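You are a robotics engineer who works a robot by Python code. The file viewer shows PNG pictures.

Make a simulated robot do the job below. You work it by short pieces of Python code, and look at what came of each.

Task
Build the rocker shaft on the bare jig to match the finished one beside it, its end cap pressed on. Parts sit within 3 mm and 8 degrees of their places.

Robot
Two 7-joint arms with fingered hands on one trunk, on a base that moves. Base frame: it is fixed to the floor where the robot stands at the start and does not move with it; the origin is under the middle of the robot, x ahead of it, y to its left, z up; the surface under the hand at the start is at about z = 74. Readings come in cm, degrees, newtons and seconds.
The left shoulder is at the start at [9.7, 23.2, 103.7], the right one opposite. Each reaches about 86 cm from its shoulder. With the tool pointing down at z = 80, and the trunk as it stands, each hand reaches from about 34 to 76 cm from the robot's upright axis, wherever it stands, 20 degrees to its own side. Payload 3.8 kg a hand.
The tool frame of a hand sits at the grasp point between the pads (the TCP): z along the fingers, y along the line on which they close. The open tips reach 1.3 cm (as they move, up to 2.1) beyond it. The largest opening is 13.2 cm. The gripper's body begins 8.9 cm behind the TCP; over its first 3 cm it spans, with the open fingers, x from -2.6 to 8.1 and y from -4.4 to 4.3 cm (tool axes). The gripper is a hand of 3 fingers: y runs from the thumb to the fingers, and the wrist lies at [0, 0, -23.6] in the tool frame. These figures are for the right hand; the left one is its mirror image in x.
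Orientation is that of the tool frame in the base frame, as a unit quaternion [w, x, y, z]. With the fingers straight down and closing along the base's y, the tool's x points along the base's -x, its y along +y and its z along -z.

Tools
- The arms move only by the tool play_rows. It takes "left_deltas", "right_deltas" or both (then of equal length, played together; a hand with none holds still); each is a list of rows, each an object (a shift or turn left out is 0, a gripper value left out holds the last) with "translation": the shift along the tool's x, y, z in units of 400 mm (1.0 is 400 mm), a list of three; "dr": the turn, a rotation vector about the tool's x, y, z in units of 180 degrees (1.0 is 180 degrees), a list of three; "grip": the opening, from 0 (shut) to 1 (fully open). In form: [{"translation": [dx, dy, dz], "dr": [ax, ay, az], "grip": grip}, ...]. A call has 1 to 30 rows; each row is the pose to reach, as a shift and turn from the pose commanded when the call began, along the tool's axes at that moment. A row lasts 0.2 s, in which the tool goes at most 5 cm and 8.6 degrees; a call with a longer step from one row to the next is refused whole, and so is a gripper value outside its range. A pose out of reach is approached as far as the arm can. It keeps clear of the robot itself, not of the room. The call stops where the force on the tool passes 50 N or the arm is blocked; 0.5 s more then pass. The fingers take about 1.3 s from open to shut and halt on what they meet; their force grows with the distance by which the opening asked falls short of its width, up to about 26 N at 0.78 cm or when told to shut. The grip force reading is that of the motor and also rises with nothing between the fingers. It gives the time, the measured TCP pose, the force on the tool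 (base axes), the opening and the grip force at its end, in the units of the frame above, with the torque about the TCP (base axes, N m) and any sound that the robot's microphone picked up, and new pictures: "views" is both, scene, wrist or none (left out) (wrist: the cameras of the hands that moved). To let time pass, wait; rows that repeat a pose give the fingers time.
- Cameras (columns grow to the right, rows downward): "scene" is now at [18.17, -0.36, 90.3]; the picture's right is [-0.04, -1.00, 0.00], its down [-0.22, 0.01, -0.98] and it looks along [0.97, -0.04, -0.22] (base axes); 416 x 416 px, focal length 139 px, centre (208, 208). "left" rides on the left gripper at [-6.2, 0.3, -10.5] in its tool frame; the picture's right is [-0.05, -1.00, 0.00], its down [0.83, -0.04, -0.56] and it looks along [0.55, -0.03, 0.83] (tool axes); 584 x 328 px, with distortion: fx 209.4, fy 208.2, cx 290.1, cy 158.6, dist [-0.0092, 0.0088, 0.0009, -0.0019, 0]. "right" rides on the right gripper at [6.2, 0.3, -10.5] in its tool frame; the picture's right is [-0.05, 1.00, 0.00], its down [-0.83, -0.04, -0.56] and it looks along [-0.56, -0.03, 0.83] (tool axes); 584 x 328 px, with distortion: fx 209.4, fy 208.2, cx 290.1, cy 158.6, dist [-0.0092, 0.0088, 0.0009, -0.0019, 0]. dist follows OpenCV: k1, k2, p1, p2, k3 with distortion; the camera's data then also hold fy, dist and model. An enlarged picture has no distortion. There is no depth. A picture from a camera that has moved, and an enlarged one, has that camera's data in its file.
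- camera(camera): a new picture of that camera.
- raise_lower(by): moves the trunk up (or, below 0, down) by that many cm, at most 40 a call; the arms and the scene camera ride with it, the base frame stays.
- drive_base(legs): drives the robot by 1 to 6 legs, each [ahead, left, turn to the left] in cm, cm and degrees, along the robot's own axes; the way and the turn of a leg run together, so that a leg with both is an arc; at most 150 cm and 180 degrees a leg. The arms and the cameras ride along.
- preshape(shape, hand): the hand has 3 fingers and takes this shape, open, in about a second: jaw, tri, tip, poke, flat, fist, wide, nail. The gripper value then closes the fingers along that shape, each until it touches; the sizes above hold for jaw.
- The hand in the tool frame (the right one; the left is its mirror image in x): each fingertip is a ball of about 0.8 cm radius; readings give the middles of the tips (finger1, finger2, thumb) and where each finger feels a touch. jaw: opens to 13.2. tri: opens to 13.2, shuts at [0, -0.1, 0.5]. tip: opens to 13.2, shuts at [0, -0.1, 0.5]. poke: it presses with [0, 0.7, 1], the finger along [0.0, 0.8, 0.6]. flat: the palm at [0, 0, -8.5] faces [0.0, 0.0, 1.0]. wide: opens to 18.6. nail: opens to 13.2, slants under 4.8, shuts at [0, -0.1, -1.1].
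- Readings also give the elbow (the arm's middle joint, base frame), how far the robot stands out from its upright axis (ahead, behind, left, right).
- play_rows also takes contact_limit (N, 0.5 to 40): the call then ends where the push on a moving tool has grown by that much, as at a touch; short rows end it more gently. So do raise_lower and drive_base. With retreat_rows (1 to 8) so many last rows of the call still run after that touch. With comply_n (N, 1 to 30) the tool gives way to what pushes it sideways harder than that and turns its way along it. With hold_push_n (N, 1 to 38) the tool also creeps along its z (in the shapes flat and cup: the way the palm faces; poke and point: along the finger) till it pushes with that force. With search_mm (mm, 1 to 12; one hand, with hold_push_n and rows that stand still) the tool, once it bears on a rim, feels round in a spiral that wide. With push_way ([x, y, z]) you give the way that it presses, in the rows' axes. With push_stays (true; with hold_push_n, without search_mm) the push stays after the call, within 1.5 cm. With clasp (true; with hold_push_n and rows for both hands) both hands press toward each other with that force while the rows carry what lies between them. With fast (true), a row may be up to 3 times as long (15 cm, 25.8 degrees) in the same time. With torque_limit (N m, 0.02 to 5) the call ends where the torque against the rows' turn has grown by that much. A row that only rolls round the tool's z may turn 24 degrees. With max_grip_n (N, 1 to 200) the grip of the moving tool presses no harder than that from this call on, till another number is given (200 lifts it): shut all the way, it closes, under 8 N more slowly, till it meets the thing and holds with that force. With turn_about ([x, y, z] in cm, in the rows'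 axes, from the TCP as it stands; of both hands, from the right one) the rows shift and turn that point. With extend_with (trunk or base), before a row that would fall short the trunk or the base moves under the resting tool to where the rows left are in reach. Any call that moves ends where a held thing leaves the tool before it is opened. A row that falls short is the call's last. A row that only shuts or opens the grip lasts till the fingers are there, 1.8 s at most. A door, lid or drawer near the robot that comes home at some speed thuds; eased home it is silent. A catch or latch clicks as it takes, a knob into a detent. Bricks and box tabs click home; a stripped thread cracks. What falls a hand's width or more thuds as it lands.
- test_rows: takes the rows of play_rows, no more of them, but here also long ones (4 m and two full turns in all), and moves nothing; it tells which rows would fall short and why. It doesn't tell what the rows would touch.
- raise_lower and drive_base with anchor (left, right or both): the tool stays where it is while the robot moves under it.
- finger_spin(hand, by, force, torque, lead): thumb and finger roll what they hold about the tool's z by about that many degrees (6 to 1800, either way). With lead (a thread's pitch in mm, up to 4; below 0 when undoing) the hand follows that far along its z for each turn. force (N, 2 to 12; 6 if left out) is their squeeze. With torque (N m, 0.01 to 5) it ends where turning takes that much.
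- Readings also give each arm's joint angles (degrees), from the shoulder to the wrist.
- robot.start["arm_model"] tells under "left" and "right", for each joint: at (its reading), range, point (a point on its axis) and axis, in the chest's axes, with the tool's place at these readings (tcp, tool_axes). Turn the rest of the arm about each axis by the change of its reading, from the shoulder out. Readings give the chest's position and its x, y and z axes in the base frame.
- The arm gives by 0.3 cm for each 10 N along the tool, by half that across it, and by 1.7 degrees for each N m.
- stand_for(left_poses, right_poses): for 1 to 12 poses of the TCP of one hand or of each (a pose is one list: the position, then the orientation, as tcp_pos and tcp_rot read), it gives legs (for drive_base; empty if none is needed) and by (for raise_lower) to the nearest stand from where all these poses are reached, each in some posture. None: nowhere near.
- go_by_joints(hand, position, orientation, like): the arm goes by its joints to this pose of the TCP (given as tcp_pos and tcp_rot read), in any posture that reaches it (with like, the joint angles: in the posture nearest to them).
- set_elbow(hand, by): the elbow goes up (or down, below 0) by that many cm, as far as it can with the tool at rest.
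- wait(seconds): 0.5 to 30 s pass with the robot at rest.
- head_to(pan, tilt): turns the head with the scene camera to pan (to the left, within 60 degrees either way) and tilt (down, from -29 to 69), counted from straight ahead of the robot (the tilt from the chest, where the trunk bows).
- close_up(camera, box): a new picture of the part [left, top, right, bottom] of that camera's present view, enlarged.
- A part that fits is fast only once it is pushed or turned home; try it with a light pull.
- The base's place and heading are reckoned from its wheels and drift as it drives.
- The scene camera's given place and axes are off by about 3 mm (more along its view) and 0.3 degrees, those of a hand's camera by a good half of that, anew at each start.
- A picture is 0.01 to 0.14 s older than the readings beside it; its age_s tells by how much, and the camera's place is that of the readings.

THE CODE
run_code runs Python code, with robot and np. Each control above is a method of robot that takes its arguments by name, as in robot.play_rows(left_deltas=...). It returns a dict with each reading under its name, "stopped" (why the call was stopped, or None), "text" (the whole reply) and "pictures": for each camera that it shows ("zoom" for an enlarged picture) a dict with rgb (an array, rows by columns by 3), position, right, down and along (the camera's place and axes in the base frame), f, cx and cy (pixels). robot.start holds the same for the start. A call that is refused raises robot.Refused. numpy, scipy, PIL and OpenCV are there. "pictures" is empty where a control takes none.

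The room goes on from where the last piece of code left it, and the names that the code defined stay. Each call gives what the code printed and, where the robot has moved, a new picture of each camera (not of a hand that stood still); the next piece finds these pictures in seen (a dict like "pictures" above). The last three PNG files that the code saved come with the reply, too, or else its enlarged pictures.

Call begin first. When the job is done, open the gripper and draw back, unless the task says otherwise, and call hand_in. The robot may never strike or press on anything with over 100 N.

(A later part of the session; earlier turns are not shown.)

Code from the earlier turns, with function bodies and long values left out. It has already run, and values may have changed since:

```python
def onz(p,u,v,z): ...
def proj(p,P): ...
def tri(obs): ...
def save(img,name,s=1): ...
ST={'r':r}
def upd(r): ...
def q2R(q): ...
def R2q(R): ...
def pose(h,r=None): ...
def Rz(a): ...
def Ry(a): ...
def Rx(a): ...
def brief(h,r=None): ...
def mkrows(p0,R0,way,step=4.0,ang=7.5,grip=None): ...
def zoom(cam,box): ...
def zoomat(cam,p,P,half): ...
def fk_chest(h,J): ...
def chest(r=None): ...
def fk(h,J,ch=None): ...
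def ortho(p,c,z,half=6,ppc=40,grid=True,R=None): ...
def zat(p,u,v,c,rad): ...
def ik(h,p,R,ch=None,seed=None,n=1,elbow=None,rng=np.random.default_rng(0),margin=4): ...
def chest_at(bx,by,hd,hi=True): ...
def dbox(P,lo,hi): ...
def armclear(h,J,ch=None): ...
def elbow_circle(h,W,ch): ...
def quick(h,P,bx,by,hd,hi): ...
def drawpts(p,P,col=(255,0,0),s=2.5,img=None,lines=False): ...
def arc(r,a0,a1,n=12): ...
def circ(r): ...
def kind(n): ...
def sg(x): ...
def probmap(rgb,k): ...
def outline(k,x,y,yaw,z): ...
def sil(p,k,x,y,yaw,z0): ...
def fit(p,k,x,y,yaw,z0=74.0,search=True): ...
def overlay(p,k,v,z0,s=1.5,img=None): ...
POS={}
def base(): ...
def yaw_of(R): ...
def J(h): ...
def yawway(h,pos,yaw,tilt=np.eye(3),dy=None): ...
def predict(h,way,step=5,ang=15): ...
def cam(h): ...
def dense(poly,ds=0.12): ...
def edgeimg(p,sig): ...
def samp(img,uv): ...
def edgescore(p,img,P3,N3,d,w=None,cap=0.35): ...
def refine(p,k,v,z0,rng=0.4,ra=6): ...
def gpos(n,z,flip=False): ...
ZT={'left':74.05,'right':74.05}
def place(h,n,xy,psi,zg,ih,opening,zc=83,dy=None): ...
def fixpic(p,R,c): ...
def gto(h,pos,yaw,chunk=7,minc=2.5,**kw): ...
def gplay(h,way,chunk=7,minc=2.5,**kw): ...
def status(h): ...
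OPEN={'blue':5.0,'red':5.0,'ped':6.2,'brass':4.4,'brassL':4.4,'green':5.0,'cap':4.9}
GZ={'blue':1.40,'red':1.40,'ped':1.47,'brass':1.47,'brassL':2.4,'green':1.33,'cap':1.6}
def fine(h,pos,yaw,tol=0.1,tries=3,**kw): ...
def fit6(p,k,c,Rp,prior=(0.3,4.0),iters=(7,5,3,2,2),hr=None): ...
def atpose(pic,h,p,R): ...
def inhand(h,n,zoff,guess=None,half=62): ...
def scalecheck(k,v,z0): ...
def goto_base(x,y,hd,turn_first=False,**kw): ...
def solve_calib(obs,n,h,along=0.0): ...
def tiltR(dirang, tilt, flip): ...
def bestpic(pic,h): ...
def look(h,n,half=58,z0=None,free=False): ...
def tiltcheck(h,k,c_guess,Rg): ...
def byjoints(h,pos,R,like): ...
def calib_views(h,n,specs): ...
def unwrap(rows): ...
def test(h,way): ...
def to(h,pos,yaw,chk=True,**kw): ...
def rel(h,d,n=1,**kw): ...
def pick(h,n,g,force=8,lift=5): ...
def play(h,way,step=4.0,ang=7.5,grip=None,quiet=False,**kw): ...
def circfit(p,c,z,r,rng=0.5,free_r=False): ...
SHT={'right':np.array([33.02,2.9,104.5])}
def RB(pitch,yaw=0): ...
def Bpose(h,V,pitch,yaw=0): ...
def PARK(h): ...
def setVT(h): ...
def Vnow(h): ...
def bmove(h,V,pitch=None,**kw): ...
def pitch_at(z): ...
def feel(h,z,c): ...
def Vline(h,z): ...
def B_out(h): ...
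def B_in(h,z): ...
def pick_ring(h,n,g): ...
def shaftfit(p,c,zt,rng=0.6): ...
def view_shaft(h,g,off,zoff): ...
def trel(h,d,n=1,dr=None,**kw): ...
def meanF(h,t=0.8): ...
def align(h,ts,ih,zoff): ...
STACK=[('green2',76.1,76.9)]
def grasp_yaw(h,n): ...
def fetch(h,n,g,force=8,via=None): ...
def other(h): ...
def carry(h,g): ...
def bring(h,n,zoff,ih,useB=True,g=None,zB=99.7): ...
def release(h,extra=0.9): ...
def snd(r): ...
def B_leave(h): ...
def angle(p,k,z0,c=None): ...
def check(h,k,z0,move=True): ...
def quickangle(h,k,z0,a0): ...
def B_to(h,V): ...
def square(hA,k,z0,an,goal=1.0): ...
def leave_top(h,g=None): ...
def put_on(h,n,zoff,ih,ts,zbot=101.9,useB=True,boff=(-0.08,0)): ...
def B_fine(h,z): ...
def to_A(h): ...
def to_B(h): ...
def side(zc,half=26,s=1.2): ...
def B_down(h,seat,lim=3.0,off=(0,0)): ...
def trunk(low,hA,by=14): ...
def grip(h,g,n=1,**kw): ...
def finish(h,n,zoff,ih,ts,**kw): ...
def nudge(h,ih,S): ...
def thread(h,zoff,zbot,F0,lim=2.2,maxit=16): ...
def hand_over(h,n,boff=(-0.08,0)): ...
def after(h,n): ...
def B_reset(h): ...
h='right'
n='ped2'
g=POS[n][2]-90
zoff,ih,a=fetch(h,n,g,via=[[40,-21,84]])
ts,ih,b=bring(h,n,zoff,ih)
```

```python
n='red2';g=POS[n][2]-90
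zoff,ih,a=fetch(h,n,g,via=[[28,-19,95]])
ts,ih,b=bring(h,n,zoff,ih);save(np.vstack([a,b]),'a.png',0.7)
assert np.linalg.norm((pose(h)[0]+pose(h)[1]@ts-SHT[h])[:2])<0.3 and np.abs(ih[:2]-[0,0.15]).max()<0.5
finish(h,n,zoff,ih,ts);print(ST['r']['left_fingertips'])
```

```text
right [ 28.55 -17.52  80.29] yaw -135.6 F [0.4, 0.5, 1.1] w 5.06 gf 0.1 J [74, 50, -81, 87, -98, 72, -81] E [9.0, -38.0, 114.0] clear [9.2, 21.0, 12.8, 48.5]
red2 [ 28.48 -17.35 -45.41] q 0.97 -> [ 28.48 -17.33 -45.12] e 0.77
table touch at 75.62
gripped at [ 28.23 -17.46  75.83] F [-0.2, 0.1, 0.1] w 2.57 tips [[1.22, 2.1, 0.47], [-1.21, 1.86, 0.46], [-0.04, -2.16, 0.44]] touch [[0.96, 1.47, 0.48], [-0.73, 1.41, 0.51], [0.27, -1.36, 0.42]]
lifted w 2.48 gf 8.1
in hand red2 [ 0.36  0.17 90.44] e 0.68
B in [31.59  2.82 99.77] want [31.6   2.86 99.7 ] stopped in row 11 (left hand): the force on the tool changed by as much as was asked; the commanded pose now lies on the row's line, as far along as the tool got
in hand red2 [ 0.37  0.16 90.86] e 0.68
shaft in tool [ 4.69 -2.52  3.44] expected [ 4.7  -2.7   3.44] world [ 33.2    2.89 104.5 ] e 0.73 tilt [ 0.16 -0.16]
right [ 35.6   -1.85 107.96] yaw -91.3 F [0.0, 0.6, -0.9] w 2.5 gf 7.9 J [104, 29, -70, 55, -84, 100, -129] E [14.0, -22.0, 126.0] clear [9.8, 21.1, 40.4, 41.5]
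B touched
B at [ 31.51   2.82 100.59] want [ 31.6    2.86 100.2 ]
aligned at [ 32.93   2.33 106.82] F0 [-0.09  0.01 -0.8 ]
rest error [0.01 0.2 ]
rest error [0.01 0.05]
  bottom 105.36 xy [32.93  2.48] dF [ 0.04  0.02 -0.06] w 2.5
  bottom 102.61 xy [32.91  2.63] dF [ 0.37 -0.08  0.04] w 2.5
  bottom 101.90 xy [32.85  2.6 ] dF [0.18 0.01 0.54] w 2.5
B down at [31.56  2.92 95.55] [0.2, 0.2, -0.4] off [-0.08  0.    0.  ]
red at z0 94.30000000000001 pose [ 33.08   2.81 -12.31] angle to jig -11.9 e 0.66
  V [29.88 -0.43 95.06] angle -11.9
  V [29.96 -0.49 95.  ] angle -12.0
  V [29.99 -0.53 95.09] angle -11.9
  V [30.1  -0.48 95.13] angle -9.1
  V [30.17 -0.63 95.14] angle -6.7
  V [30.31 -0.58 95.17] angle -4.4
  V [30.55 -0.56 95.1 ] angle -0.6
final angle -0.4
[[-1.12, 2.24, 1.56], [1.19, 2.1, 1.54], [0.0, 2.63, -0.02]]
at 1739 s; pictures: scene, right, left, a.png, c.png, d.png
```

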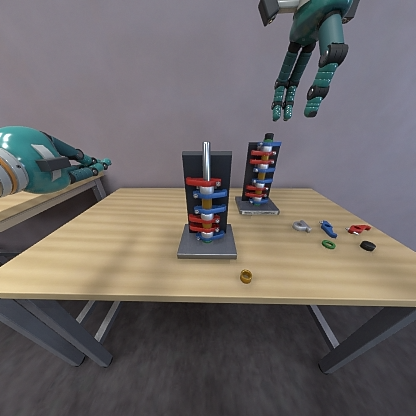

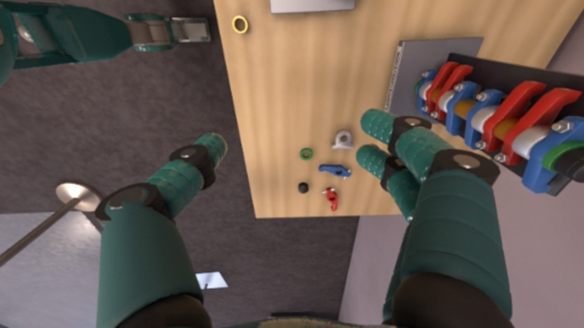

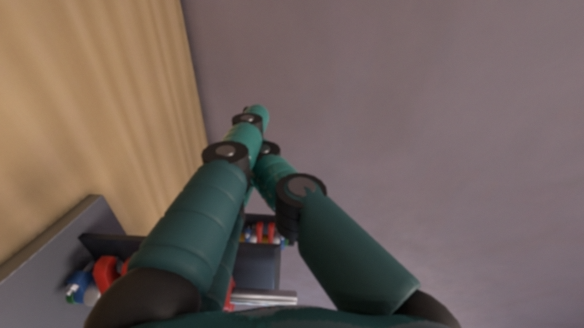

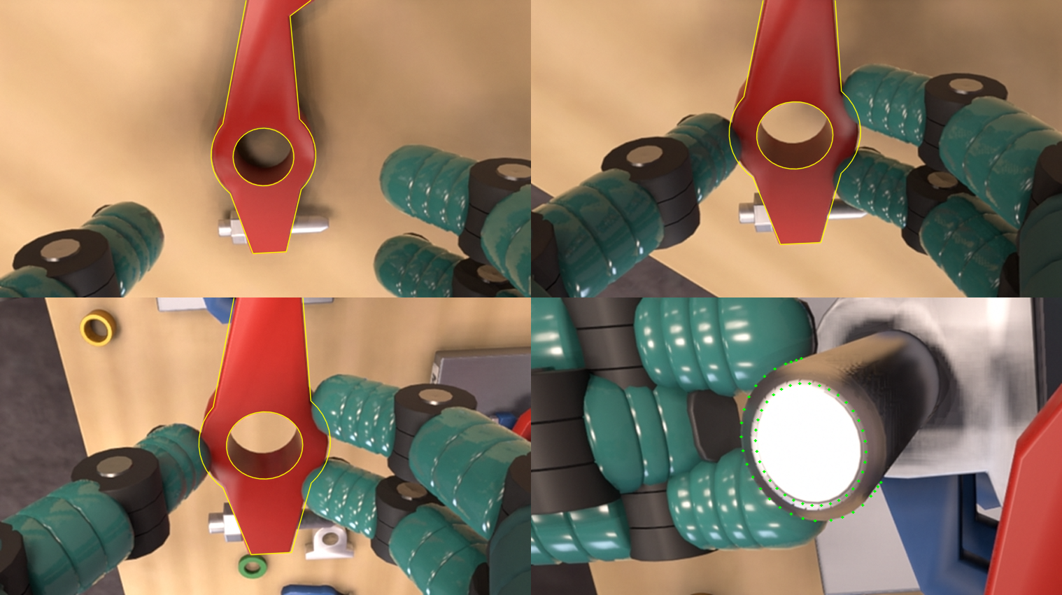

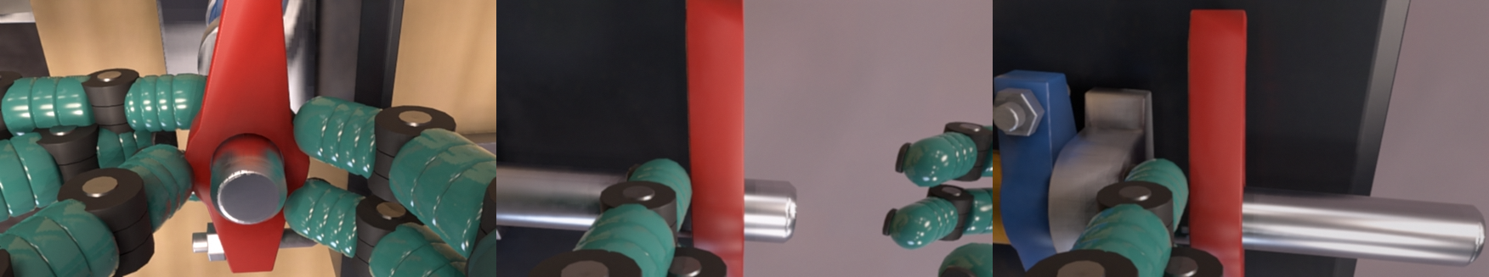

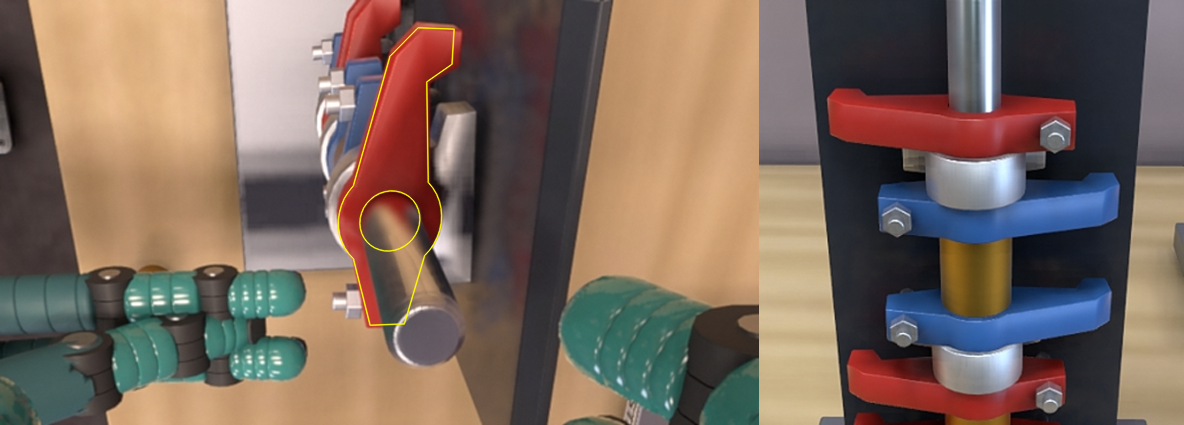

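```python
B_reset('left')
n='brass2';g=135
zoff,ih,a=fetch(h,n,g,via=[[22,-11,97]])
ts,ih,b=bring(h,n,zoff,ih);save(np.vstack([a,b]),'a.png',0.7)
assert np.linalg.norm((pose(h)[0]+pose(h)[1]@ts-SHT[h])[:2])<0.3 and np.abs(ih[:2]-[0,0.15]).max()<0.5
finish(h,n,zoff,ih,ts);print(ST['r']['left_fingertips'])
```

```text
flat [[-1.29, 2.25, 1.6], [1.24, 2.27, 1.57], [0.0, 2.21, 0.18]]
right [21.23 -6.69 80.52] yaw 134.8 F [0.6, 0.9, -0.4] w 4.53 gf 0.1 J [78, 42, -85, 100, -103, 73, 32] E [12.0, -34.0, 113.0] clear [6.1, 28.6, 13.0, 55.7]
brass2 [21.42 -6.8   0.  ] q 0.73 -> [21.37 -6.79  0.  ] e 0.86
table touch at 75.69
gripped at [21.51 -6.53 75.89] F [0.1, 0.5, -0.1] w 2.03 tips [[1.2, 1.7, 0.44], [-1.18, 1.79, 0.46], [-0.02, -1.77, 0.37]] touch [[0.81, 1.23, 0.46], [-0.88, 1.19, 0.44], [-0.02, -1.06, 0.33]]
lifted w 2.03 gf 7.9
in hand brass2 [0.14 0.16 0.  ] e 0.78
B in [31.64  2.94 99.66] want [31.6   2.86 99.7 ] stopped in row 7 (left hand): the force on the tool changed by as much as was asked; the commanded pose now lies on the row's line, as far along as the tool got
in hand brass2 [0.22 0.21 0.  ] e 0.71
shaft in tool [ 4.47 -0.05  3.36] expected [ 4.43 -0.12  3.36] world [ 33.09   2.94 104.5 ] e 0.67 tilt [ 0.16 -0.32]
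right [ 33.14  -1.51 107.89] yaw -89.9 F [0.1, -0.7, -0.2] w 1.9 gf 7.9 J [103, 31, -69, 64, -84, 100, -125] E [14.0, -24.0, 126.0] clear [9.8, 22.9, 40.4, 43.8]
B touched
B at [ 31.47   2.82 100.84] want [ 31.6    2.86 100.2 ]
aligned at [ 32.7    2.77 106.97] F0 [0.26 0.07 0.02]
rest error [ 0.15 -0.07]
rest error [-0.05 -0.01]
  bottom 105.61 xy [32.9   2.71] dF [-0.02  0.09 -0.43] w 1.9
  bottom 104.91 xy [32.9   2.82] dF [ 0.04  0.01 -0.54] w 1.9
  bottom 104.35 xy [32.87  2.62] dF [-0.21  0.9  -0.38] w 1.88
  bottom 104.56 xy [32.87  2.55] dF [-0.2   0.62 -0.69] w 1.89
  bottom 104.60 xy [32.95  2.62] dF [ 0.06 -0.18 -0.09] w 1.9
  bottom 104.93 xy [32.81  2.48] dF [-0.07 -0.23 -0.49] w 1.94
  bottom 105.03 xy [32.71  2.71] dF [-0.41 -0.12 -0.16] w 1.93
  bottom 104.35 xy [32.78  2.65] dF [ 0.    1.14 -0.55] w 1.94
  bottom 104.52 xy [32.79  2.49] dF [-0.12  0.05 -0.6 ] w 1.9
  bottom 104.76 xy [32.71  2.72] dF [-0.42 -0.19 -0.28] w 1.9
  bottom 104.66 xy [32.65  2.69] dF [ 0.46 -0.12 -0.71] w 1.87
  bottom 105.02 xy [32.66  2.65] dF [-0.05 -0.35 -0.04] w 1.87
  bottom 104.86 xy [32.69  2.61] dF [-0.26 -0.24 -0.24] w 2.0
  bottom 104.90 xy [32.59  2.62] dF [-0.36 -0.35 -0.46] w 2.07
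  bottom 104.86 xy [32.83  2.53] dF [-0.42  0.29 -0.22] w 2.04
  bottom 104.87 xy [32.8   2.65] dF [-0.36 -0.02 -0.37] w 1.95
Traceback (most recent call last):
  File "code104", line 7, in <module>
    finish(h,n,zoff,ih,ts);print(ST['r']['left_fingertips'])
    ~~~~~~^^^^^^^^^^^^^^^^
  File "code92", line 9, in finish
    ims=put_on(h,n,zoff,ih,ts,boff=(0,0) if k.startswith('brass') else (-0.08,0),**kw);out=[]
  File "code83", line 7, in put_on
    if not thread(h,zoff,zbot,F0): raise RuntimeError('not threaded')
                                   ^^^^^^^^^^^^^^^^^^^^^^^^^^^^^^^^^^
RuntimeError: not threaded
at 1837 s; pictures: scene, right, left, a.png
```

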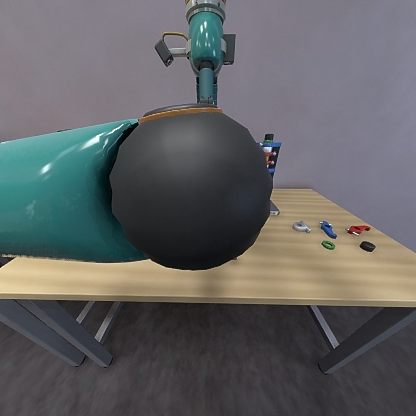

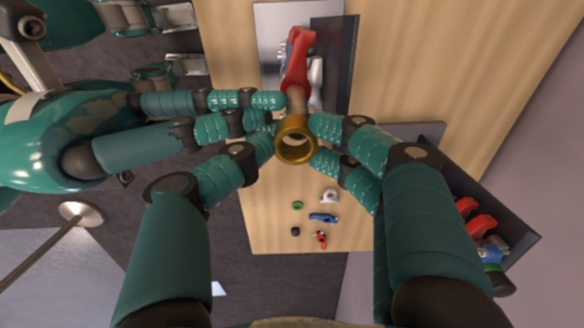

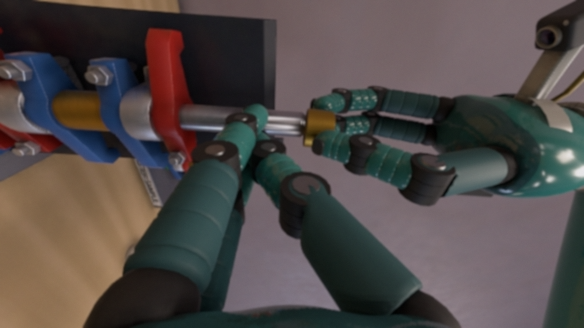

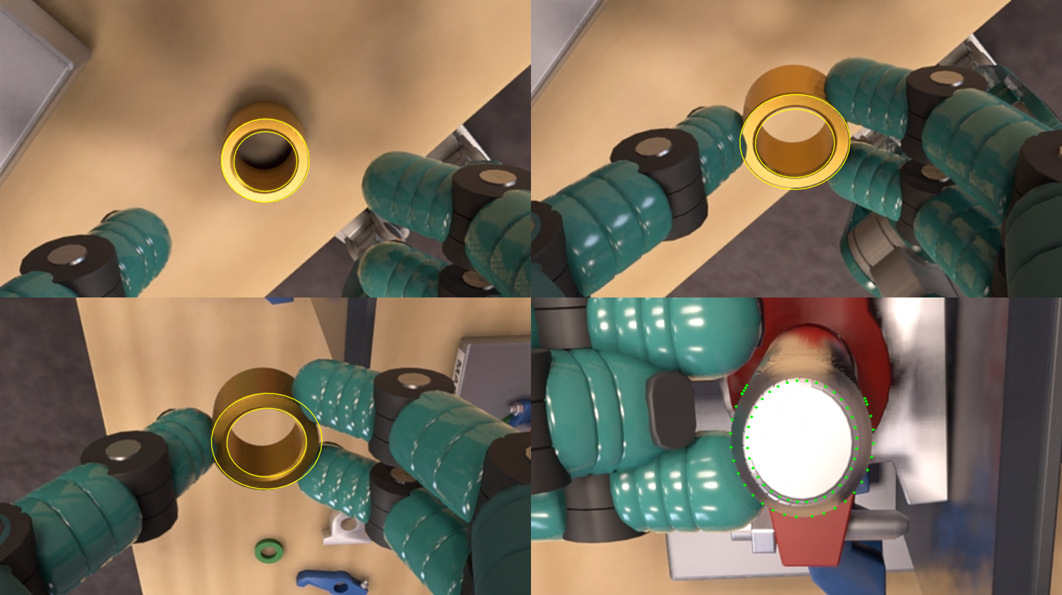

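```python
r=upd(robot.wait(seconds=1));print(r['text'])
save(np.hstack([zoom(h,[190,80,400,198])['rgb'],zoom('left',[220,70,400,171])['rgb']]),'a.png',1.3)
```

```text
time: 1838.1
left_tcp_pos: [29.99, 2.67, 103.47]
left_tcp_rot: [0.489, -0.507, 0.509, -0.495]
left_wrist_force: [-0.2, 0.6, 0.4]
left_mean force: [-0.38, 0.29, 0.0]
left_torque: [0.06, 0.01, 0.04]
left_grip_width: 0.0
left_grasp_force: 0.1
left_shape: flat
left_fingertips: [[-1.29, 2.25, 1.6], [1.24, 2.27, 1.57], [0.0, 2.21, 0.18]]
left_joint angles: [60.6, 26.0, -73.4, 118.4, -30.7, -98.7, -96.5]
left_elbow: [8.65, 32.76, 102.29]
right_tcp_pos: [32.66, 2.7, 106.44]
right_tcp_rot: [0.006, 0.707, 0.707, 0.003]
right_wrist_force: [0.8, 0.3, -0.1]
right_mean force: [0.05, 0.11, -0.81]
right_torque: [-0.01, 0.01, 0.0]
right_grip_width: 1.95
right_grasp_force: 7.9
right_shape: jaw
right_fingertips: [[1.26, 1.73, 0.51], [-1.21, 1.71, 0.52], [-0.04, -1.84, 0.43]]
right_touch: [[0.77, 1.18, 0.6], [-0.82, 1.17, 0.56], [0.02, -1.02, 0.43]]
right_joint angles: [103.6, 25.5, -69.8, 61.0, -84.7, 97.8, -122.2]
right_elbow: [14.05, -20.63, 125.45]
trunk travel left (down, up): [-48.3, -0.2]
robot x, y, heading: [-20.05, 2.2, 0.2]
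stands out: [58.4, 28.0, 36.1, 31.2]
chest position: [-21.9, 2.05, 118.46]
chest axes: [[0.9937, 0.0035, -0.1117], [-0.0036, 1.0, 0.0], [0.1117, 0.0004, 0.9937]]
head pan, tilt: [0.0, 29.9]
at 1838 s; pictures: scene, a.png
```

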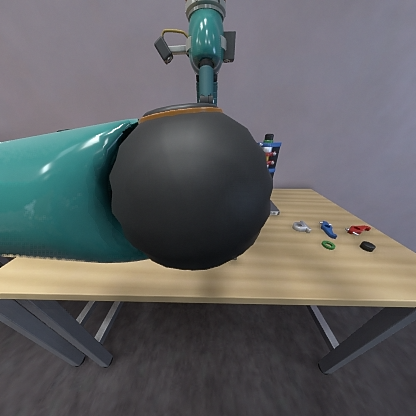

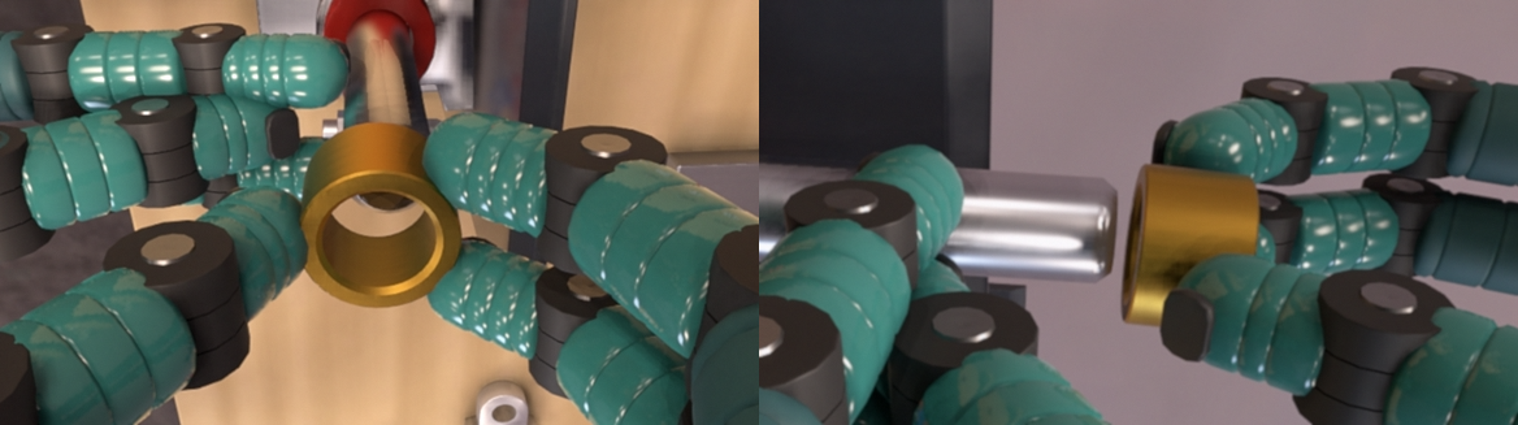

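```python
rel(h,[0,0,2],2);rel('left',[-0.9,0,-0.5],3)
r=upd(robot.raise_lower(by=-0.7,anchor='both'));print(r['chest position'],r['trunk travel left (down, up)'])
def thread(h,zoff,zbot,F0,lim=3.0,maxit=12,ih=None,S=None):
    for it in range(maxit):
        F=meanF(h,0.6)-F0;p,R=pose(h);left=p[2]-zoff-zbot
        print('  bottom %.2f'%(p[2]-zoff),'xy',p[:2],'dF',F,'w',ST['r'][h+'_grip_width'],'chest',ST['r']['chest position'][2])
        if left<0.15 and np.linalg.norm(F[:2])<1.3: return True
        if np.linalg.norm(F)>7: raise RuntimeError('force')
        if np.linalg.norm(F[:2])>0.7:
            d=0.04*F[:2];rel(h,[d[0],d[1],0],1)
        elif F[2]>2.5: raise RuntimeError('blocked')
        elif it>0 and S is not None and p[2]-zoff>SHT[h][2]-0.3: nudge(h,ih,S)
        if left>=0.15:
            d=min(left,2.8);r=rel(h,[0,0,-d],int(d/0.1)+1,contact_limit=lim)
    return False
def put_on(h,n,zoff,ih,ts,zbot=101.9,useB=True,boff=(-0.08,0)):
    k=kind(n);hB=other(h)
    p,R=pose(h);Sw=(0.5*(p+R@ts)+0.5*SHT[h])[:2]
    if useB: B_fine(hB,zbot-1.8)
    F0=align(h,ts,ih,zoff);nudge(h,ih,Sw)
    if not thread(h,zoff,zbot,F0,ih=ih,S=Sw): raise RuntimeError('not threaded')
    if ST['r'][h+'_grip_width']<1.3: print('PART LEFT THE GRIP')
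    if useB: hand_over(h,n,boff)
SHT['right']=np.array([33.08,2.9,104.5])
zoff=1.55
ih,a=inhand(h,n,zoff,ih);ih[2]=0
ts,b=view_shaft(h,-90,(4.5,0),zoff);save(np.hstack([a,b]),'a.png',0.7)
finish(h,n,zoff,ih,ts);print(ST['r']['left_fingertips'])
```

```text
[-21.28, 2.03, 117.95] [-47.6, 0.5]
in hand brass2 [0.05 0.11 0.  ] e 0.67
shaft in tool [4.39 0.02 3.56] expected [4.4  0.11 3.56] world [ 32.99   2.9  104.5 ] e 0.71 tilt [0.08 0.24]
B at [ 31.72   2.98 100.03] want [ 31.6    2.86 100.1 ]
aligned at [ 32.98   2.82 106.34] F0 [-0.02 -0.28 -0.47]
rest error [-0.05  0.02]
  bottom 104.79 xy [32.98  2.82] dF [-0.08  0.1   0.32] w 1.98 chest 117.95
  bottom 103.54 xy [33.03  2.89] dF [-1.7  -1.41  0.56] w 2.06 chest 117.95
  bottom 101.62 xy [32.89  2.88] dF [ 0.01  0.51 -0.25] w 1.91 chest 117.95
  B feels [-0.27  0.07 -0.46] at [31.76  2.92 97.45] True
B down at [31.5  2.8 96.8] [0.4, -0.2, -1.1] off [0. 0. 0.]
[[-1.29, 2.25, 1.6], [1.24, 2.27, 1.57], [0.0, 2.21, 0.18]]
at 1879 s; pictures: scene, right, left, a.png, c.png, d.png
```

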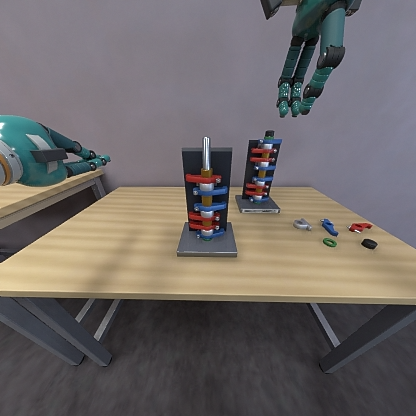

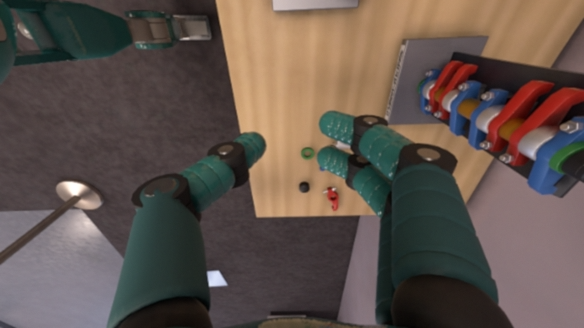

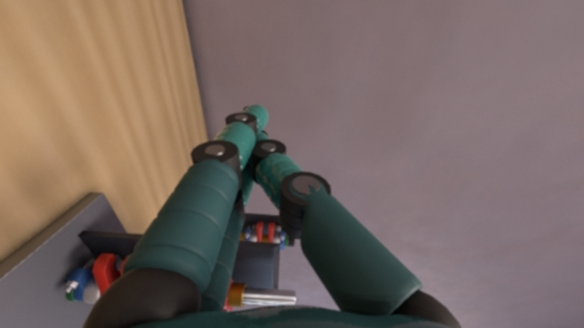

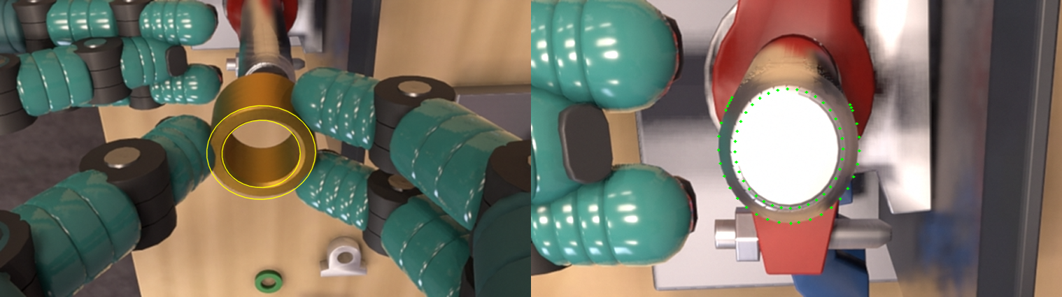

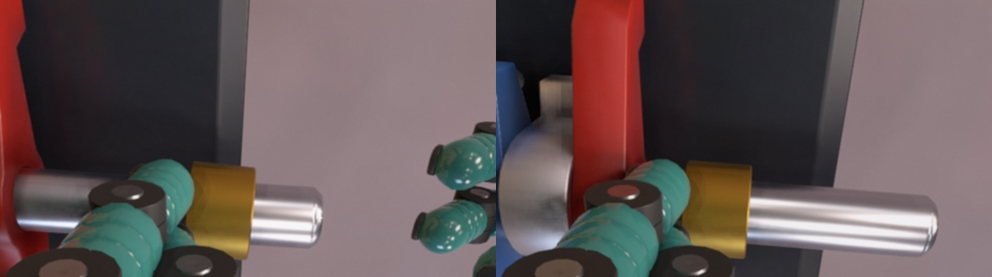

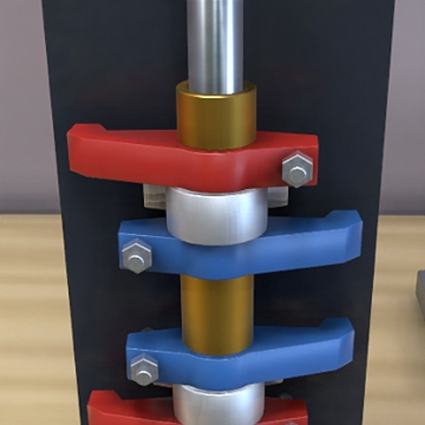

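```python
def trunk(low,hA,by=14):
    hB=other(hA);s=1 if hB=='left' else -1
    if low:
        play(hB,[Bpose(hB,[43,2.9+s*33,100],2)],step=3,quiet=True)
        r=upd(robot.raise_lower(by=-by,anchor='both'))
    else:
        r=upd(robot.raise_lower(by=117.7-ST['r']['chest position'][2],anchor='both'))
        play(hB,[Bpose(hB,[33,2.9+s*24,100],2)],step=3,quiet=True)
    print('chest',r['chest position'],r['stopped'],r['robot x, y, heading'])
n='red1';g=POS[n][2]-90;print(POS[n])
gto(h,[30,-40,92],g,chunk=12,grip=5/13.2)
trunk(True,h,by=14)
zoff,ih,a=fetch(h,n,g)
gto(h,[32,-36,88],yaw_of(pose(h)[1]),chunk=12)
trunk(False,h)
ts,ih,b=bring(h,n,zoff,ih);save(np.vstack([a,b]),'a.png',0.7)
assert np.linalg.norm((pose(h)[0]+pose(h)[1]@ts-SHT[h])[:2])<0.3 and np.abs(ih[:2]-[0,0.15]).max()<0.5
finish(h,n,zoff,ih,ts);print(ST['r']['left_fingertips'])
```

```text
[  40.71  -50.56 -158.31]
chest [-15.16, 2.1, 103.57] None [-20.05, 2.2, 0.2]
right [ 40.86 -50.68  80.83] yaw 111.9 F [0.0, -0.4, 0.2] w 4.92 gf 0.1 J [97, 76, -62, 49, -89, 91, -26] E [11.0, -45.0, 104.0] clear [37.6, 22.8, 13.2, 36.3]
red1 [  40.32  -50.96 -158.78] q 0.95 -> [  40.29  -50.94 -158.84] e 0.81
table touch at 75.29
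gripped at [ 40.03 -50.82  75.66] F [0.3, -1.1, -0.1] w 2.41 tips [[1.25, 1.99, 0.58], [-1.19, 1.91, 0.49], [-0.01, -2.21, 0.37]] touch [[1.06, 1.47, 0.58], [-0.66, 1.42, 0.48], [0.24, -1.53, 0.41]]
lifted w 2.33 gf 8.1
in hand red1 [ 0.25  0.09 91.09] e 0.68
chest [-21.46, 2.14, 118.17] None [-20.05, 2.2, 0.2]
B in [31.61  2.79 99.79] want [31.6   2.86 99.7 ] None
in hand red1 [ 0.24  0.05 90.82] e 0.67
shaft in tool [ 4.66 -2.51  3.47] expected [ 4.73 -2.56  3.47] world [ 33.13   2.83 104.5 ] e 0.66 tilt [-0.16  0.  ]
right [ 35.53  -1.89 107.96] yaw -91.5 F [-0.5, -0.7, 0.5] w 2.37 gf 8.3 J [104, 29, -66, 56, -87, 102, -128] E [15.0, -22.0, 125.0] clear [9.9, 21.1, 40.5, 41.5]
B at [ 31.69   2.84 100.19] want [ 31.6    2.86 100.1 ]
aligned at [ 33.26   2.82 106.58] F0 [ 0.12  0.17 -0.95]
rest error [-0.21 -0.19]
rest error [-0.13 -0.16]
rest error [0.01 0.04]
  bottom 105.09 xy [33.03  2.6 ] dF [ 0.08 -0.36  0.38] w 2.26 chest 118.23
  bottom 103.33 xy [33.12  2.61] dF [ 0.25  3.46 -0.6 ] w 2.36 chest 118.23
  bottom 102.15 xy [33.09  2.71] dF [0.26 0.29 0.56] w 2.36 chest 118.23
  bottom 102.06 xy [33.18  2.55] dF [-1.   -0.36  0.46] w 2.37 chest 118.23
  bottom 101.70 xy [33.07  2.57] dF [0.13 0.11 0.17] w 2.36 chest 118.23
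B down at [31.57  2.77 98.64] [-1.6, 0.2, -0.4] off [-0.08  0.    0.  ]
red at z0 97.50000000000001 pose [33.    2.77  8.64] angle to jig 9.0 e 0.61
  V [30.88  7.86 98.22] angle 10.7
  V [30.91  7.71 98.3 ] angle 10.7
  V [31.15  7.64 98.15] angle 10.7
  V [31.27  7.67 98.17] angle 10.7
  V [31.23  7.71 98.13] angle 10.8
  V [31.58  7.65 98.06] angle 8.2
  V [31.67  7.76 98.15] angle 7.2
  V [31.78  7.61 98.32] angle 5.3
  V [31.83  7.77 98.24] angle 3.7
  V [31.95  7.73 98.23] angle 1.4
  V [31.95  7.73 98.22] angle 1.4
  V [32.1   7.64 98.23] angle -0.7
final angle 1.9
[[-1.29, 2.25, 1.6], [1.24, 2.27, 1.57], [0.0, 2.21, 0.18]]
at 1976 s; pictures: scene, right, a.png, c.png, d.png
```

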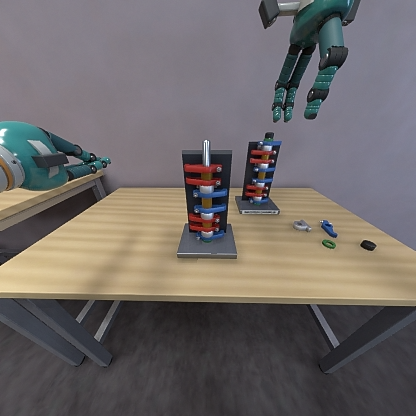

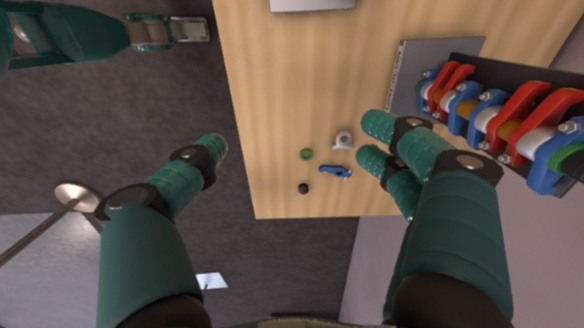

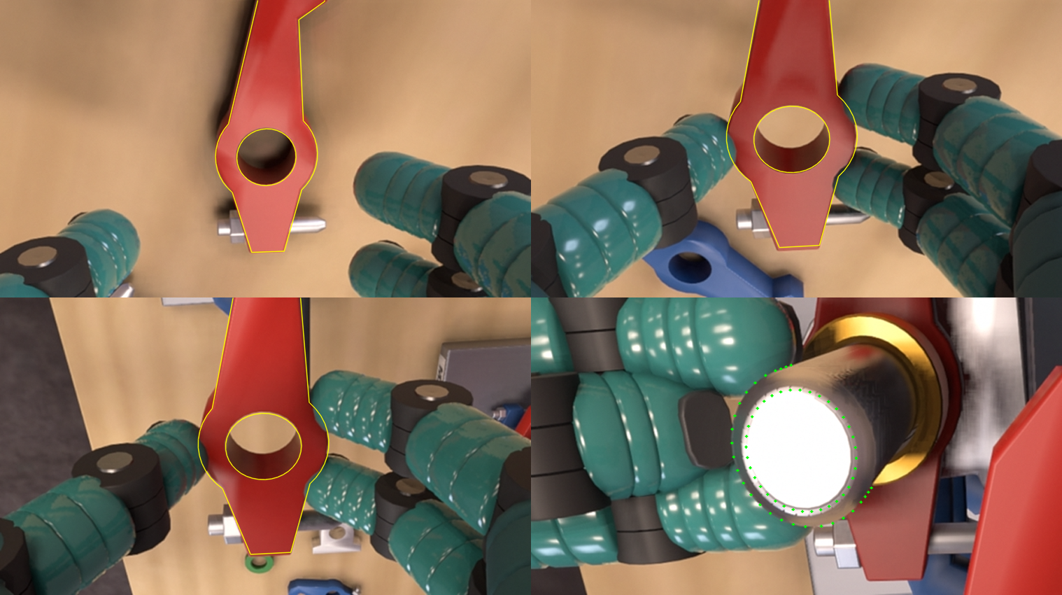

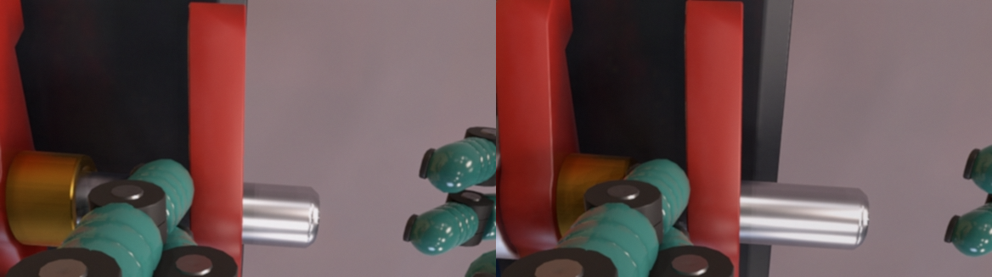

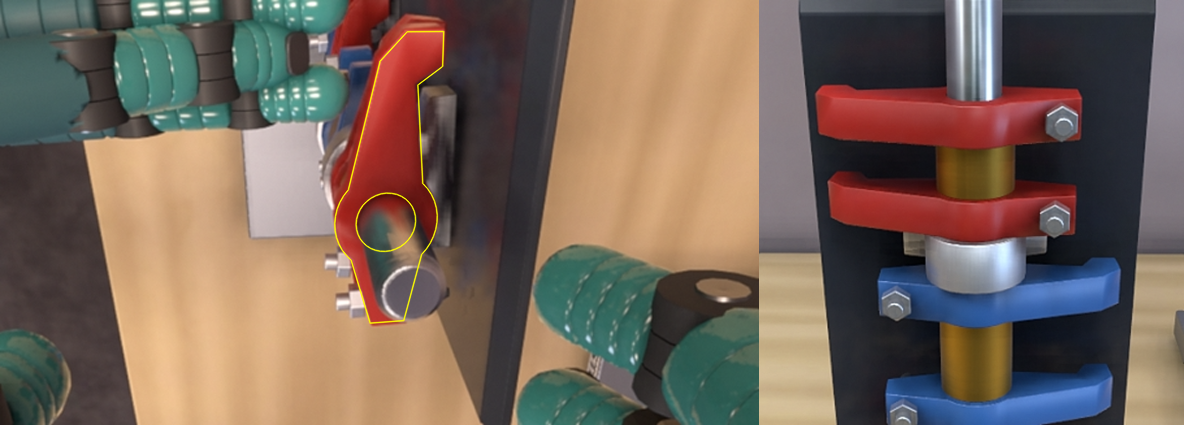

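```python
n='ped3';g=POS[n][2]-90;print(POS[n])
gto(h,[33,-30,92],g,chunk=12,grip=6.2/13.2)
trunk(True,h,by=11)
zoff,ih,a=fetch(h,n,g)
gto(h,[33,-27,88],yaw_of(pose(h)[1]),chunk=12)
trunk(False,h)
ts,ih,b=bring(h,n,zoff,ih,zB=100.15);save(np.vstack([a,b]),'a.png',0.7)
assert np.linalg.norm((pose(h)[0]+pose(h)[1]@ts-SHT[h])[:2])<0.3 and np.abs(ih[:2]-[0,-0.58]).max()<0.5
finish(h,n,zoff,ih,ts);print(ST['r']['left_fingertips'])
```

```text
[ 42.   -31.42 -90.33]
chest [-15.7, 2.08, 106.92] None [-20.05, 2.2, 0.2]
right [ 42.29 -31.17  80.48] yaw 179.4 F [-0.6, 0.2, 0.1] w 6.17 gf 0.1 J [97, 66, -66, 69, -91, 87, -64] E [14.0, -42.0, 106.0] clear [23.2, 8.0, 12.9, 34.6]
ped3 [ 41.56 -31.03 -90.56] q 0.81 -> [ 41.83 -30.98 -89.98] e 0.90
table touch at 75.46
gripped at [ 41.74 -31.54  75.51] F [0.3, -0.3, -0.4] w 4.3 tips [[1.19, 3.01, 0.52], [-1.21, 3.04, 0.47], [0.07, -3.04, 0.41]] touch [[1.26, 2.29, 0.52], [-1.13, 2.38, 0.53], [0.04, -2.21, 0.42]]
lifted w 4.29 gf 7.8
in hand ped3 [ 0.01 -0.53 90.72] e 0.72
chest [-20.99, 2.22, 117.84] None [-20.05, 2.2, 0.2]
B in [ 31.57   2.95 100.1 ] want [ 31.6    2.86 100.15] None
in hand ped3 [ 0.06 -0.63 88.76] e 0.67
shaft in tool [ 4.79 -1.5   3.51] expected [ 4.81 -1.5   3.51] world [ 33.08   2.88 104.5 ] e 0.60 tilt [-0.16 -0.  ]
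right [ 34.63  -1.9  108.01] yaw -89.5 F [-0.2, 0.1, 0.6] w 4.24 gf 7.8 J [105, 31, -68, 60, -85, 101, -128] E [15.0, -23.0, 126.0] clear [9.9, 21.7, 40.5, 42.2]
B at [ 31.57   2.94 100.11] want [ 31.6    2.86 100.1 ]
aligned at [ 33.85   3.04 106.17] F0 [-0.06  0.35 -0.64]
rest error [-0.14 -0.21]
rest error [ 0.12 -0.04]
  bottom 104.86 xy [33.59  2.89] dF [ 0.19 -0.63  0.13] w 4.24 chest 118.1
  bottom 102.07 xy [33.69  2.85] dF [-0.25 -1.14  0.33] w 4.3 chest 118.1
  bottom 102.03 xy [33.79  2.73] dF [-0.37 -0.71 -0.16] w 4.3 chest 118.1
B down at [ 31.58   2.95 100.11] [-0.3, -0.4, -2.7] off [-0.08  0.    0.  ]
ped at z0 98.90000000000002 pose [33.16  2.64 -1.54] angle to jig -1.1 e 0.66
[[-1.2, 1.23, 1.5], [1.16, 0.79, 1.41], [0.03, 3.83, -1.01]]
at 2039 s; pictures: scene, a.png, c.png, d.png
```

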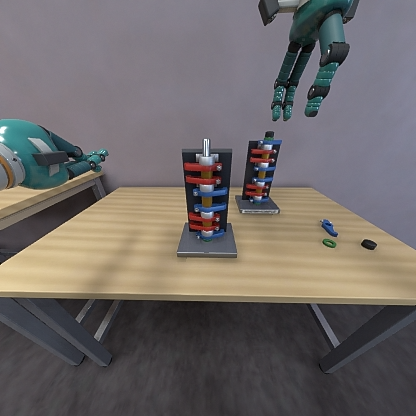

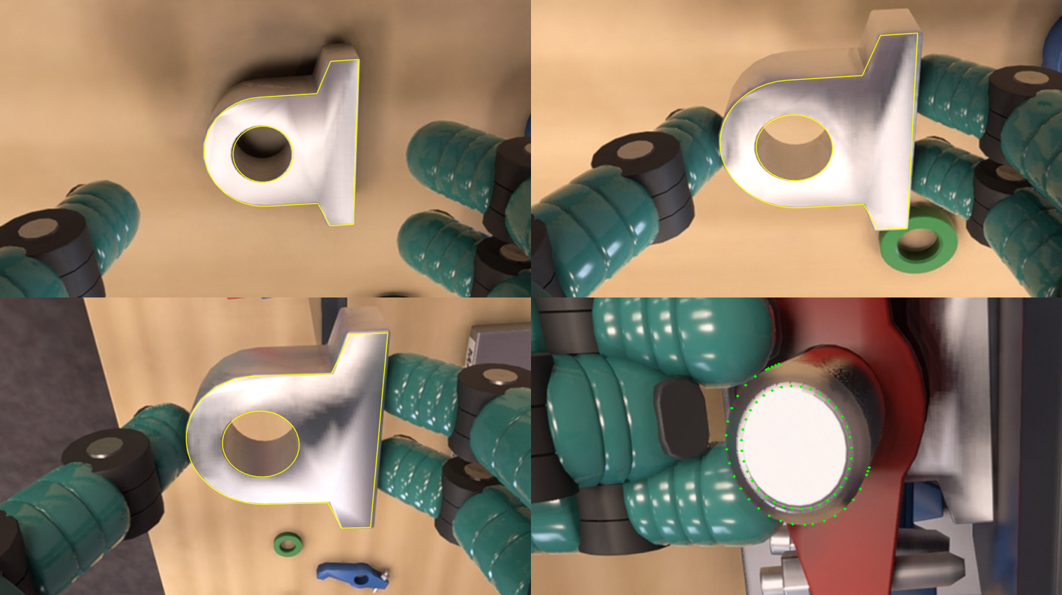

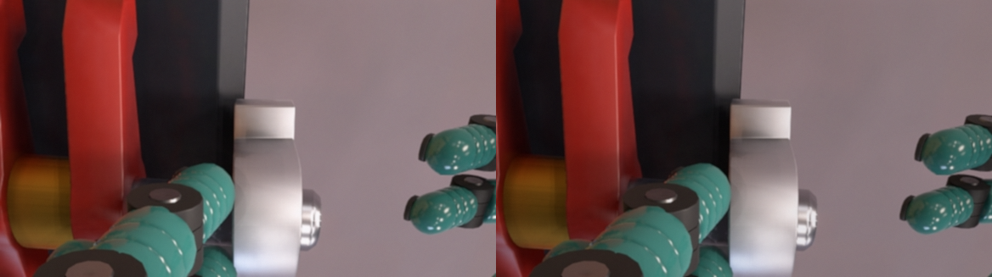

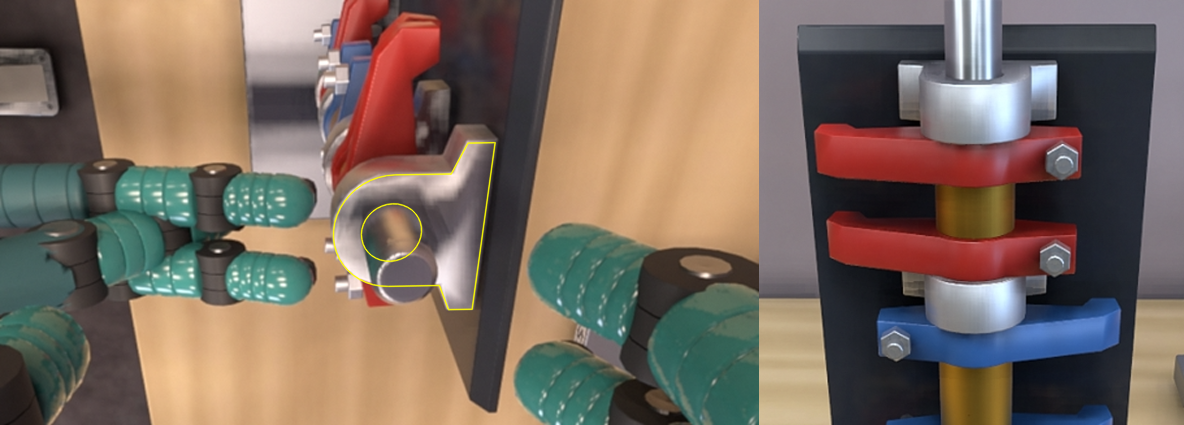

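```python
print(POS); print(GZ); print(OPEN); print(ZT); print(STACK)
r=robot.camera(camera='scene')
from PIL import Image
Image.fromarray(r['pictures']['scene']['rgb']).resize((832,832)).save('s.png')
```

```text
{'blue4': array([40.57, 42.94, 43.16]), 'red3': array([32.78, 49.7 , 70.7 ]), 'ped4': array([37.52, 29.43, 89.2 ]), 'blue3': array([42.41, 19.09, 42.93]), 'red4': array([ 49.21,  32.11, -75.53]), 'brassL': array([31.53, 39.26,  0.  ]), 'ped3': array([ 41.83, -30.98, -89.98]), 'ped2': array([ 41.23, -19.08, -90.28]), 'red2': array([ 28.48, -17.33, -45.12]), 'blue2': array([  41.77,  -41.27, -113.74]), 'blue1': array([ 27.34, -27.96,  62.62]), 'green1': array([ 32.98, -35.94,   0.  ]), 'cap': array([ 32.08, -46.72,   0.  ]), 'green2': array([22.53,  0.65,  0.  ]), 'red1': array([  40.29,  -50.94, -158.84]), 'ped1': array([ 23.43, -43.02, 110.55]), 'brass1': array([21.41, 22.11,  0.  ]), 'brass2': array([21.37, -6.79,  0.  ])}
{'blue': 1.4, 'red': 1.4, 'ped': 1.47, 'brass': 1.42, 'brassL': 2.0, 'green': 1.33, 'cap': 1.42}
{'blue': 5.0, 'red': 5.0, 'ped': 6.2, 'brass': 4.4, 'brassL': 4.4, 'green': 5.0, 'cap': 4.9}
{'left': 74.13, 'right': 74.17}
[('green2', 76.1, 76.9), ('blue1', 76.9, 78.3), ('ped1', 78.3, 80.1), ('red3', 80.1, 81.5), ('brass1', 81.5, 83.3), ('red4', 83.3, 84.7), ('ped4', 84.7, 86.5), ('blue3', 86.5, 87.9), ('brassL', 87.9, 91.10000000000001), ('blue4', 91.10000000000001, 92.50000000000001), ('ped2', 92.50000000000001, 94.30000000000001), ('red2', 94.30000000000001, 95.70000000000002), ('brass2', 95.70000000000002, 97.50000000000001), ('red1', 97.50000000000001, 98.90000000000002), ('ped3', 98.90000000000002, 100.70000000000002)]
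at 2039 s; pictures: s.png
```

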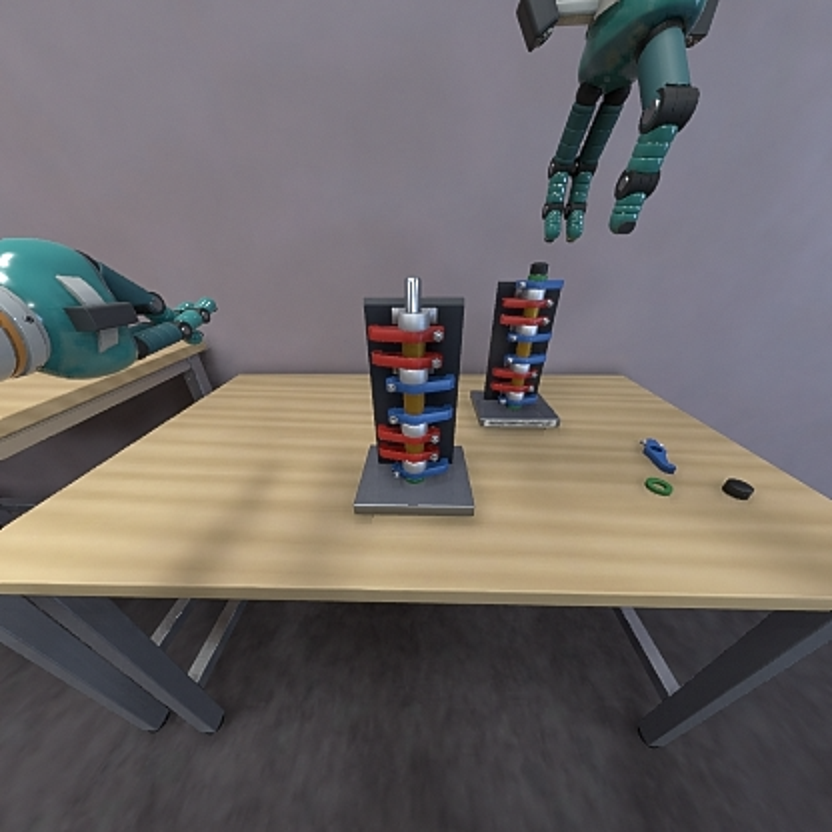

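```python
h='right'
status(h)
gto(h,[36,-30,100],-120,chunk=12,grip=5/13.2);status(h)
trunk(True,'right',by=12);status(h)
save(cam('scene')['rgb'],'d.png')
```

```text
right [ 30.07 -13.01 108.95] yaw -89.4 F [0.1, 0.4, 0.0] w 7.77 gf 0.1 J [99, 52, -65, 85, -81, 102, -124] E [12.0, -36.0, 126.0] clear [13.7, 24.1, 41.5, 47.0]
right [ 35.8  -30.26 100.18] yaw -120.1 F [-0.1, -0.1, 0.0] w 5.05 gf 0.1 J [87, 63, -67, 72, -87, 93, -122] E [8.0, -42.0, 122.0] clear [23.2, 15.7, 32.8, 41.4]
chest [-15.54, 2.02, 105.99] None [-20.05, 2.2, 0.2]
right [ 35.94 -30.31 100.38] yaw -120.1 F [-0.1, 0.0, 0.2] w 5.05 gf 0.0 J [112, 76, -56, 83, -83, 111, -114] E [12.0, -44.0, 113.0] clear [23.2, 15.6, 32.8, 41.3]
at 2045 s; pictures: scene, right, left, d.png
```

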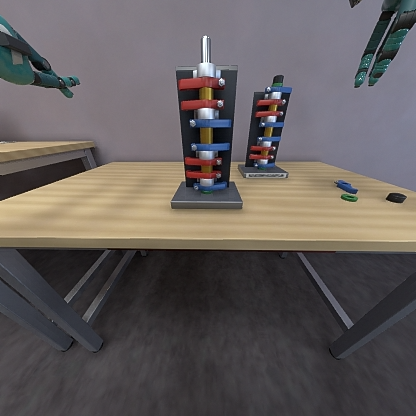

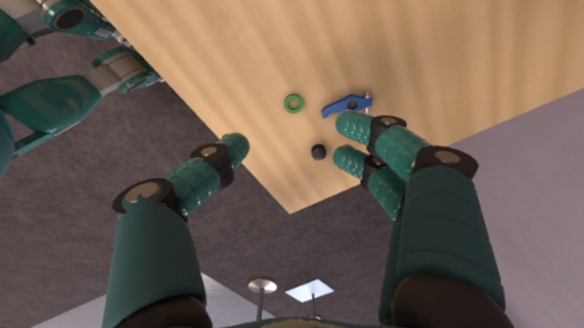

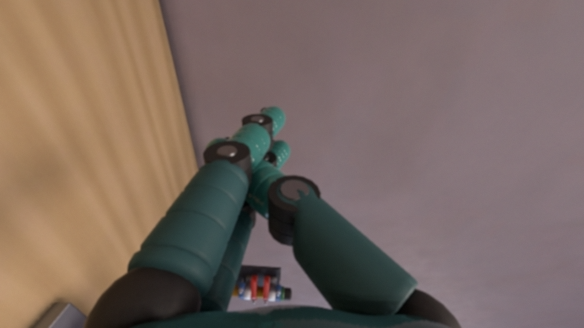

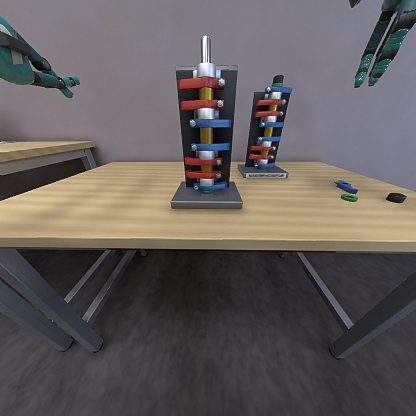

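```python
gto(h,[40,-38,92],156,chunk=12,grip=5/13.2);status(h)
zoff,ih,img=fetch(h,'blue2',156.26);status(h);print(zoff,ih);save(img,'d.png')
```

```text
right [ 39.96 -38.15  92.04] yaw 156.2 F [-0.8, -0.1, 0.0] w 5.05 gf 0.1 J [104, 76, -61, 70, -88, 100, -47] E [11.0, -45.0, 110.0] clear [30.2, 14.1, 24.5, 37.1]
right [ 41.85 -41.01  80.39] yaw 155.7 F [0.0, -0.6, 0.2] w 5.05 gf 0.1 J [94, 72, -63, 61, -90, 87, -54] E [12.0, -44.0, 105.0] clear [32.9, 14.4, 12.8, 35.2]
blue2 [  41.35  -41.16 -113.89] q 0.94 -> [  41.37  -41.17 -114.34] e 0.87
table touch at 75.35
gripped at [ 41.53 -41.45  75.75] F [0.5, -0.4, 0.0] w 2.57 tips [[1.21, 1.98, 0.53], [-1.22, 1.95, 0.54], [0.12, -2.19, 0.39]] touch [[0.7, 1.52, 0.47], [-0.84, 1.49, 0.57], [-0.06, -1.5, 0.45]]
lifted w 2.6 gf 8.4
in hand blue2 [ 0.02  0.09 89.34] e 0.78
right [ 41.45 -41.32  80.52] yaw 155.9 F [0.0, 0.7, -0.5] w 2.6 gf 8.4 J [93, 72, -63, 62, -90, 88, -54] E [12.0, -45.0, 106.0] clear [33.0, 14.7, 13.0, 35.5]
1.4200000000000017 [ 0.02  0.09 89.34]
at 2061 s; pictures: scene, right, d.png
```

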